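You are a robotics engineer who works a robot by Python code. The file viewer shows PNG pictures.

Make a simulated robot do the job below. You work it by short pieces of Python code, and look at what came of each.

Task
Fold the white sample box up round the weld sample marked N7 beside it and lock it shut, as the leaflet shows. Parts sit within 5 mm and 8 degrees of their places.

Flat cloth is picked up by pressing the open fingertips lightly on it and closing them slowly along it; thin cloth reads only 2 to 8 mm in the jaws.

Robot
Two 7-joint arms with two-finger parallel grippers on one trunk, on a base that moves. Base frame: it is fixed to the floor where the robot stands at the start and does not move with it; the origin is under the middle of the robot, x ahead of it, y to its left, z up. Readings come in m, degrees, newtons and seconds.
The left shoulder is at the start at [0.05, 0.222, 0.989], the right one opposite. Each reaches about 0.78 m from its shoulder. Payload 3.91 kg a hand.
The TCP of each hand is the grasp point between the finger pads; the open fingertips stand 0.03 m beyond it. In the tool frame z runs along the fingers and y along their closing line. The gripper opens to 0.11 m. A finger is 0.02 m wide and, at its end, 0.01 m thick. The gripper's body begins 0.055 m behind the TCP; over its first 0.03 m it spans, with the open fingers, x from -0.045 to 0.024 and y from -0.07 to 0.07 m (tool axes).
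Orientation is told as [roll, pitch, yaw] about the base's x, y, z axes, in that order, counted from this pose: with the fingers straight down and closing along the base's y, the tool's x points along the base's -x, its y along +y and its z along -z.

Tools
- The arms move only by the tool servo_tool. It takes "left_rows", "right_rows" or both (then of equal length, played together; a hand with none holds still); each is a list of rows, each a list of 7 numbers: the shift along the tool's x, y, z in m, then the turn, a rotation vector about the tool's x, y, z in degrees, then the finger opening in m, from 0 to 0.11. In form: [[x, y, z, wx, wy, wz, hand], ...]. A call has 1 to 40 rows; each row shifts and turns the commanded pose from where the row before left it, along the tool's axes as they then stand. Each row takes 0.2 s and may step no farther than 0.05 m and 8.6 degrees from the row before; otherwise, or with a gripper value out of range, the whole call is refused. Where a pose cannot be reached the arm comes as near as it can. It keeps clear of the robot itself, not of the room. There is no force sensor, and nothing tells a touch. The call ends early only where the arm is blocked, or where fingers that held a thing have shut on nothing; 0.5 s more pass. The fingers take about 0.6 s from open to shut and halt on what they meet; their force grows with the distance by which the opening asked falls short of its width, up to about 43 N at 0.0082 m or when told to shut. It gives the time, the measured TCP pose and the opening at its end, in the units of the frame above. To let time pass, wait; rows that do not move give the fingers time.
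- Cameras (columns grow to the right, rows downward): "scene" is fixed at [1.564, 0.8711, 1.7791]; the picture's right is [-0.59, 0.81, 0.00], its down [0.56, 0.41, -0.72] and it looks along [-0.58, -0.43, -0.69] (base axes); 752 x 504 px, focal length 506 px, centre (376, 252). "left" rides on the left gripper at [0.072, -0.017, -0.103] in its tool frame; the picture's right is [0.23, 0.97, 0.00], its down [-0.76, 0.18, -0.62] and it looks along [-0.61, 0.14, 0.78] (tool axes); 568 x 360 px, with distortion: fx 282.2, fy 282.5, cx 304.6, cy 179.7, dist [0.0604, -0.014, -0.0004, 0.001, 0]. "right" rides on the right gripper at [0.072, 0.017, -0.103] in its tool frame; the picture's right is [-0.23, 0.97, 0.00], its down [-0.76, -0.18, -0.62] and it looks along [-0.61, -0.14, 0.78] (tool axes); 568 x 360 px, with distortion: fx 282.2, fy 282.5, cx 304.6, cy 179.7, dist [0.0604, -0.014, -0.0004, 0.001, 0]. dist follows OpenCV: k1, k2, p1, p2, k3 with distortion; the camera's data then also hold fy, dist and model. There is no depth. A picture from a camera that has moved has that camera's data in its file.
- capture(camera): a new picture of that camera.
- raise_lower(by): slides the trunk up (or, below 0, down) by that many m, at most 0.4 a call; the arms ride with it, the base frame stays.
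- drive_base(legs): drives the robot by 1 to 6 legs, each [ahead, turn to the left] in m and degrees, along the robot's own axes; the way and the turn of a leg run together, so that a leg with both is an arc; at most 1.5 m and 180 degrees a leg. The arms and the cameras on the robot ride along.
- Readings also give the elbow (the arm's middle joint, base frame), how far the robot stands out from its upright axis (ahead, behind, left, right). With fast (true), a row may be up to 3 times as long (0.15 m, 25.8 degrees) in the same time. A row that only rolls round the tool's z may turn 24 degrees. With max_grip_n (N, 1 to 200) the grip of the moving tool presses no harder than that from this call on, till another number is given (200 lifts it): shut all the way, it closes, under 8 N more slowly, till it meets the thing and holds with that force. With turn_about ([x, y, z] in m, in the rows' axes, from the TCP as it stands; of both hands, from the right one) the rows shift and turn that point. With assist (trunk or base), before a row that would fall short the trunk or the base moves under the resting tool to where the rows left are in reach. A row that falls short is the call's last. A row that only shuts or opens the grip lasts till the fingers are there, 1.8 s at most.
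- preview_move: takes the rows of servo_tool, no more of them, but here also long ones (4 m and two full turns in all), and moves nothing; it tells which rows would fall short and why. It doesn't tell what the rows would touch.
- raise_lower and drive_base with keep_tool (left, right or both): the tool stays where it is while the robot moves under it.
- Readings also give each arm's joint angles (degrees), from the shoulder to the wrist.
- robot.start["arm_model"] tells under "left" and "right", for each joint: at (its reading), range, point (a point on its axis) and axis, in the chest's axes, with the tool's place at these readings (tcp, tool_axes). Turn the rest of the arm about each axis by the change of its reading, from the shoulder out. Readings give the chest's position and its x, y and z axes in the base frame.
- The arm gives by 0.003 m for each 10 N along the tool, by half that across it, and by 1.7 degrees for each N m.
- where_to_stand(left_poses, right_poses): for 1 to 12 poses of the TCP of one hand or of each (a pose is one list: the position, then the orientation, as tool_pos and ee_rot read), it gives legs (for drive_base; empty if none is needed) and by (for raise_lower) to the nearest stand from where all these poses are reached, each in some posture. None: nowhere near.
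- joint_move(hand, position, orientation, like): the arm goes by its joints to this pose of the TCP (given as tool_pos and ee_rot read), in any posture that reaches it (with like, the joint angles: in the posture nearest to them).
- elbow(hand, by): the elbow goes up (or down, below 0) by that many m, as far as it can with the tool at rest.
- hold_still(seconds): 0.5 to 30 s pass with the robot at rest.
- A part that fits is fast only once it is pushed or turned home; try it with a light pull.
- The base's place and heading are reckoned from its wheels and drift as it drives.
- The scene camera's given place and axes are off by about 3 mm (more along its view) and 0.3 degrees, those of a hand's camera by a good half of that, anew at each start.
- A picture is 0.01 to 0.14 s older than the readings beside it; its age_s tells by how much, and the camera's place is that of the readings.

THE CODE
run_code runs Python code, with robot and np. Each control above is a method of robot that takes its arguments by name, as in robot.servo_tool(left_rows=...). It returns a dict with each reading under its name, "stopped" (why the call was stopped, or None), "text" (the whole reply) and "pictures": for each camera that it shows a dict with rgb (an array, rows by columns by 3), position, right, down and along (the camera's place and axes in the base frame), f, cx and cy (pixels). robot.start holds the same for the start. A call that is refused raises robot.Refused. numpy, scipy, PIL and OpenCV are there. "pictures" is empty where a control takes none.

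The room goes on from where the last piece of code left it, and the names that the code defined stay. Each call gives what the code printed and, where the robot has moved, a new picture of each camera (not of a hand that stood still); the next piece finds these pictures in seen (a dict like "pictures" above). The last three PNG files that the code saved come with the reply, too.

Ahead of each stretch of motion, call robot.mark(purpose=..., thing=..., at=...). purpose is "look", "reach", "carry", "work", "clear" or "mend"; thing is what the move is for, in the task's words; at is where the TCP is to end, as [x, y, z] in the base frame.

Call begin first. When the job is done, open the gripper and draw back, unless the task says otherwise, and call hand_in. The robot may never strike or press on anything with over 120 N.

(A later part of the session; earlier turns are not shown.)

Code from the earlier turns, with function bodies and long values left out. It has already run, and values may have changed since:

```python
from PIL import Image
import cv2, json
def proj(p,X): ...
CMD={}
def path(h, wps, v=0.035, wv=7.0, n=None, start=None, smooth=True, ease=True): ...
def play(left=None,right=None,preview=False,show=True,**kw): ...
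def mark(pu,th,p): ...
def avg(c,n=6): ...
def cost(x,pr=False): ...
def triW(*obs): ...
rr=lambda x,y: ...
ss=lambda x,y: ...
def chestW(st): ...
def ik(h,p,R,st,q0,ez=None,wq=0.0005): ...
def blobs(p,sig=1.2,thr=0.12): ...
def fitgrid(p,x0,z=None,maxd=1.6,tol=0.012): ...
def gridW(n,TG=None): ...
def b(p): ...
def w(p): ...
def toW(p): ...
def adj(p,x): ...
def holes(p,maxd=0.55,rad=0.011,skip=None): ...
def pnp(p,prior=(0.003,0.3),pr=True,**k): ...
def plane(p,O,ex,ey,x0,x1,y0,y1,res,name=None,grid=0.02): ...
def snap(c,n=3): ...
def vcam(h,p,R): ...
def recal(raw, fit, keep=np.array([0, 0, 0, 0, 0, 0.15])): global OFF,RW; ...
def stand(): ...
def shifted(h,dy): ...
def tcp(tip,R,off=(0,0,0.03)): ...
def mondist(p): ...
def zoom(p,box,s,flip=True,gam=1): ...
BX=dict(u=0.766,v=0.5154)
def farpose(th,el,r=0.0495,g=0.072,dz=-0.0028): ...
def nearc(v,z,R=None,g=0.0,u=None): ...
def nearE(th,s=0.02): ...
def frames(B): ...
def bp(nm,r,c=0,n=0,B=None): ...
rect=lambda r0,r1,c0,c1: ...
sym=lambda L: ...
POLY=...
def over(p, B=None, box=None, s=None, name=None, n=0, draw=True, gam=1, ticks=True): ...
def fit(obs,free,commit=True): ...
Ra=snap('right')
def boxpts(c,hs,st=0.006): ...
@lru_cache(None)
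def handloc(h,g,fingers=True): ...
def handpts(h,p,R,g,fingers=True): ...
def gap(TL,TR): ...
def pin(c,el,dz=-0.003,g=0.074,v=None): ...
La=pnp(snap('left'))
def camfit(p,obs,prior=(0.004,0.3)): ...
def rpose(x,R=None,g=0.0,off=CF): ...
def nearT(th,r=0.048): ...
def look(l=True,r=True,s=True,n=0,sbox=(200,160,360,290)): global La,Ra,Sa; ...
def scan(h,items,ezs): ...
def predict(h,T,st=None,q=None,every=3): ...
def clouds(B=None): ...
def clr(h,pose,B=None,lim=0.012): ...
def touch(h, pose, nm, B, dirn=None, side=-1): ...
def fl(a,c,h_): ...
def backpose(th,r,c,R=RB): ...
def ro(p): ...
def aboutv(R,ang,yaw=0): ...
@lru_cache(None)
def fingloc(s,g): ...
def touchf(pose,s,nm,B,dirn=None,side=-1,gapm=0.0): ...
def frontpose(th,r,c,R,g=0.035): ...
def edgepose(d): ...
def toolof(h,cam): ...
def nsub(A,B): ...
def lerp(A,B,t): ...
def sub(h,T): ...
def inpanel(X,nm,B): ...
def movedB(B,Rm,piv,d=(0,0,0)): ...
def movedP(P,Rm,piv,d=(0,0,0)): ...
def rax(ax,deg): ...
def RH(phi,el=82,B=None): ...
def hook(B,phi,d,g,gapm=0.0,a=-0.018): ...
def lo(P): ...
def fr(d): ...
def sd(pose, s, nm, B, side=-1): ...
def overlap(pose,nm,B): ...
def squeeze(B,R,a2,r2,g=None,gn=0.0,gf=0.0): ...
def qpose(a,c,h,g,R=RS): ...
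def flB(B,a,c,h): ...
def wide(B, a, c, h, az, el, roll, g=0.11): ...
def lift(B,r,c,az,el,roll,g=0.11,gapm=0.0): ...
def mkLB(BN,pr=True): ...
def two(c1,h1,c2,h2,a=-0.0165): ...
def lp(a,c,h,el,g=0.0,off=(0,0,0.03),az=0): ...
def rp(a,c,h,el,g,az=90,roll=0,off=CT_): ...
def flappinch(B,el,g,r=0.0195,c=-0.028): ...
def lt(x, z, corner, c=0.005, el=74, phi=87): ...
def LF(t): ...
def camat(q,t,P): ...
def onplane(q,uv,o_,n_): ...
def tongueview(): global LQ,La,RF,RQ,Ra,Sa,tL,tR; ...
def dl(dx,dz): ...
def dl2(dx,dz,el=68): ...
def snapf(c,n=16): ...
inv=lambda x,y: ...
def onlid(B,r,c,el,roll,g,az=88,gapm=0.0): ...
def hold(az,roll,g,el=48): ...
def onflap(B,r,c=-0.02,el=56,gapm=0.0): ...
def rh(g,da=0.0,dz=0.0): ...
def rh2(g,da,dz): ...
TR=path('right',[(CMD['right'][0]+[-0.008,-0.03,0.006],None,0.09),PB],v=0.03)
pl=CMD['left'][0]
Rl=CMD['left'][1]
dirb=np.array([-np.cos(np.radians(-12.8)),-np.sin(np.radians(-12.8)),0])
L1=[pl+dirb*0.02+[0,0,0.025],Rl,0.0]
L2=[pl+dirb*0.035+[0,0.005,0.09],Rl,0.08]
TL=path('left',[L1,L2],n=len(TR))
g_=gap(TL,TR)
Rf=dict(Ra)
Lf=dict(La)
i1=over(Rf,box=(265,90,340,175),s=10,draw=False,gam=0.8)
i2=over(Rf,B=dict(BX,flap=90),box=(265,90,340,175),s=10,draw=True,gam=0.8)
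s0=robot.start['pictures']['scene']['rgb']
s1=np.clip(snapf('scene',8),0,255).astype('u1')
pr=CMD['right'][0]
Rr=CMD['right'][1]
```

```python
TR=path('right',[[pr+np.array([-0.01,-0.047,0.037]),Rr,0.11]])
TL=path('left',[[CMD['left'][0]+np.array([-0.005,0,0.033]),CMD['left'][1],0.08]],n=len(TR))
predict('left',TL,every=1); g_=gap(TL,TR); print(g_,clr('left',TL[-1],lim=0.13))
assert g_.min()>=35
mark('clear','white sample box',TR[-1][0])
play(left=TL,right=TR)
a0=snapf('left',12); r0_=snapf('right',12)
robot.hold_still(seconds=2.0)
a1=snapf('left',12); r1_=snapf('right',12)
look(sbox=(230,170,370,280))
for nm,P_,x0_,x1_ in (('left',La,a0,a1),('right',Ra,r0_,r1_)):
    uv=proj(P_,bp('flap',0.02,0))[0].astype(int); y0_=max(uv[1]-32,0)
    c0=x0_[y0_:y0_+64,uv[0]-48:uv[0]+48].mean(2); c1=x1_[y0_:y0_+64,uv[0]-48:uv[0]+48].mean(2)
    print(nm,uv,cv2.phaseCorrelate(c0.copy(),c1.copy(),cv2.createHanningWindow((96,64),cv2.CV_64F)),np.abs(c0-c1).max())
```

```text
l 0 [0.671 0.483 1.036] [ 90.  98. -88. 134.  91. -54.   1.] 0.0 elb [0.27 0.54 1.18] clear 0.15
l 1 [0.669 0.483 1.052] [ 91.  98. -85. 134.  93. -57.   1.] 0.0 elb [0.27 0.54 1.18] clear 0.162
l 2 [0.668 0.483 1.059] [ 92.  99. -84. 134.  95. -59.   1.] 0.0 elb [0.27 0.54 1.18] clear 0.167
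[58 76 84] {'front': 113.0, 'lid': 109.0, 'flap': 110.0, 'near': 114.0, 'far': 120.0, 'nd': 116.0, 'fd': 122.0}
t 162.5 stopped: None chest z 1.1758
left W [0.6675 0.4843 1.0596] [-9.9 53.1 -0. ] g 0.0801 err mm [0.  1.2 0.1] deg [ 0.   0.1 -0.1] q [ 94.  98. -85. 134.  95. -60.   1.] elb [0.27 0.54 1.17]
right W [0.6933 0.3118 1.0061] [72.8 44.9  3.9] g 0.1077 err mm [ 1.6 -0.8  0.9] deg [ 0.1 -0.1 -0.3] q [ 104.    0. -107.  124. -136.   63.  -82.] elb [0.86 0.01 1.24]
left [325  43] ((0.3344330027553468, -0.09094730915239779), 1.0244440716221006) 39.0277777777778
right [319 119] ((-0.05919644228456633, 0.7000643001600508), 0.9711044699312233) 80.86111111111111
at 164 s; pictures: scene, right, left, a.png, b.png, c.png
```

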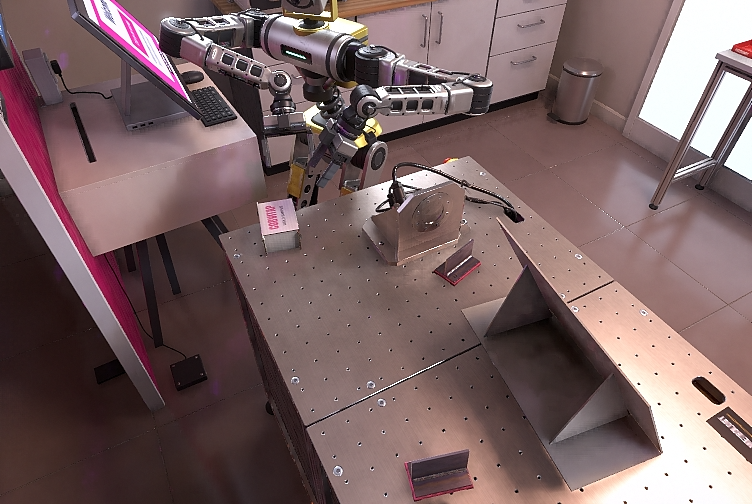

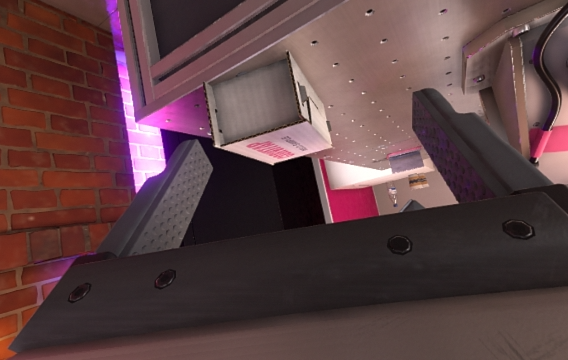

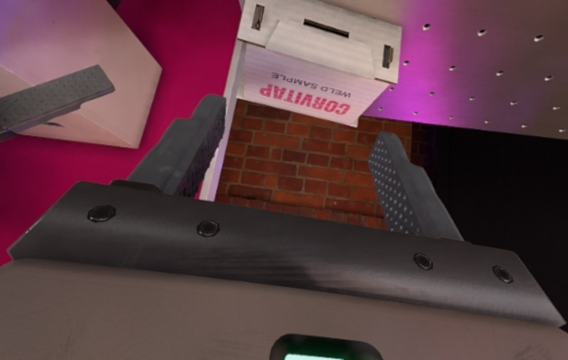

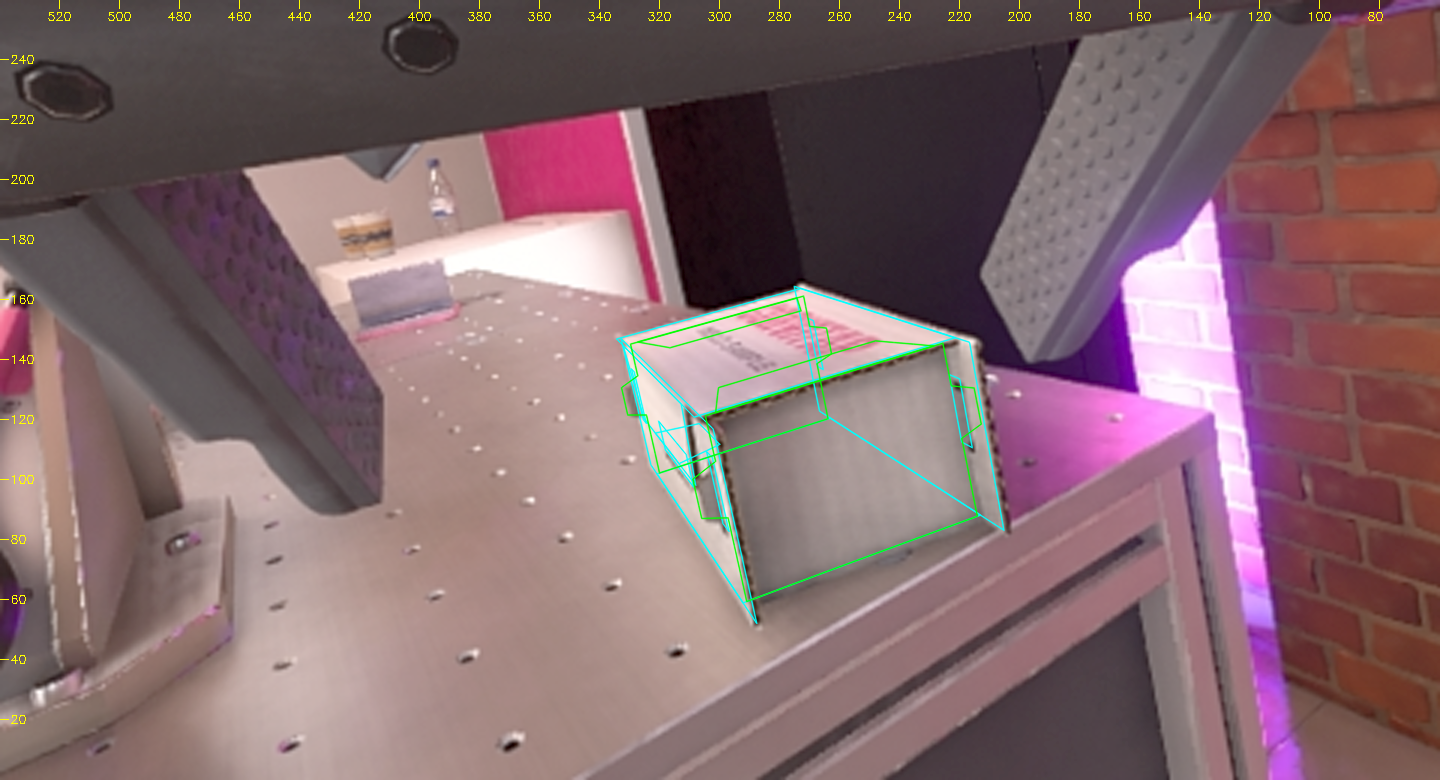

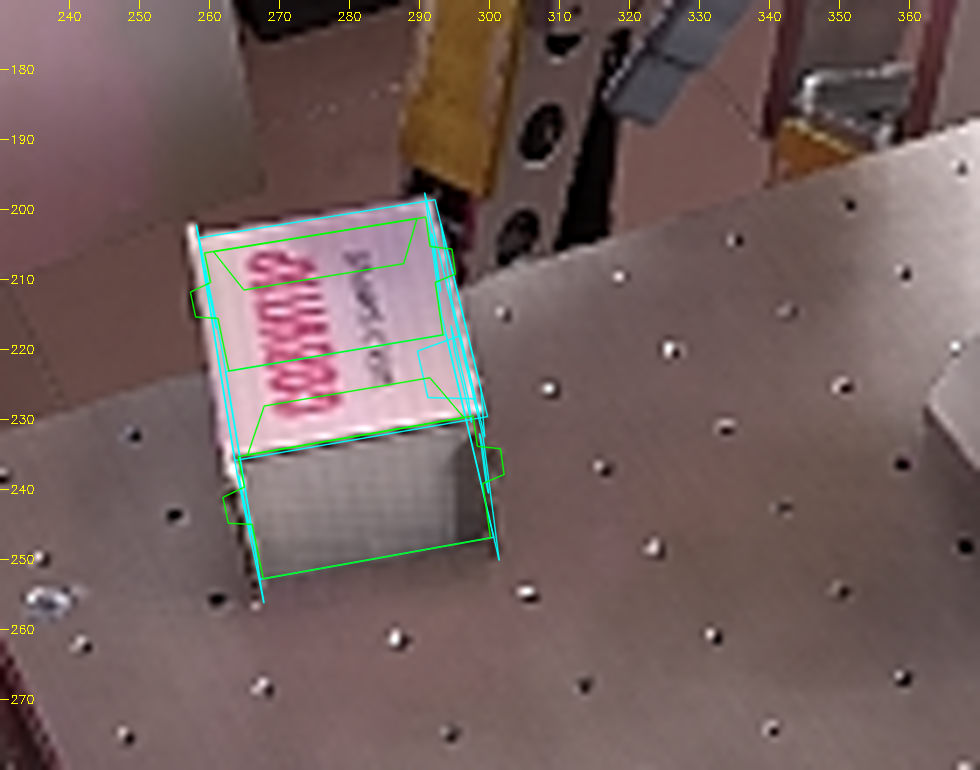

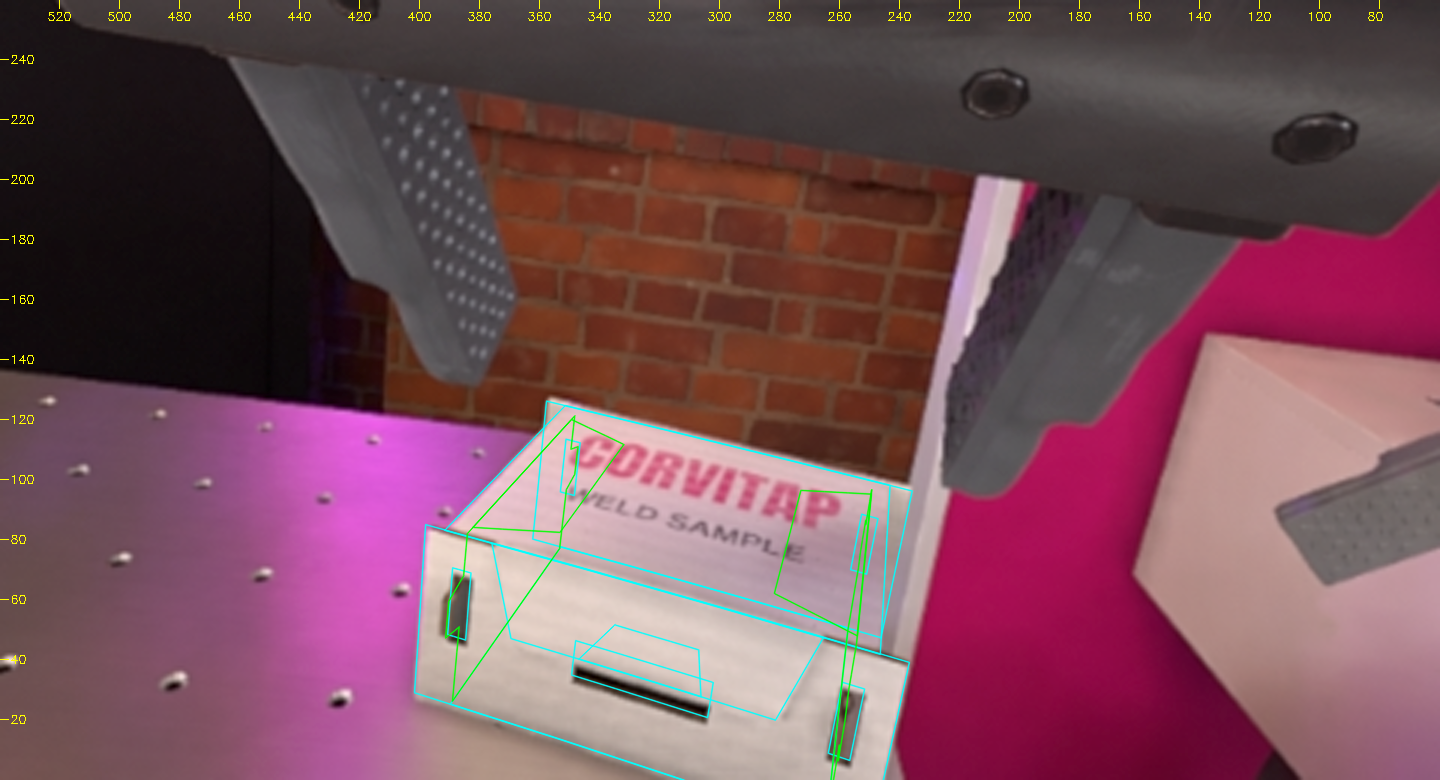

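Request:
hand_in()

```text
Handed in.
```

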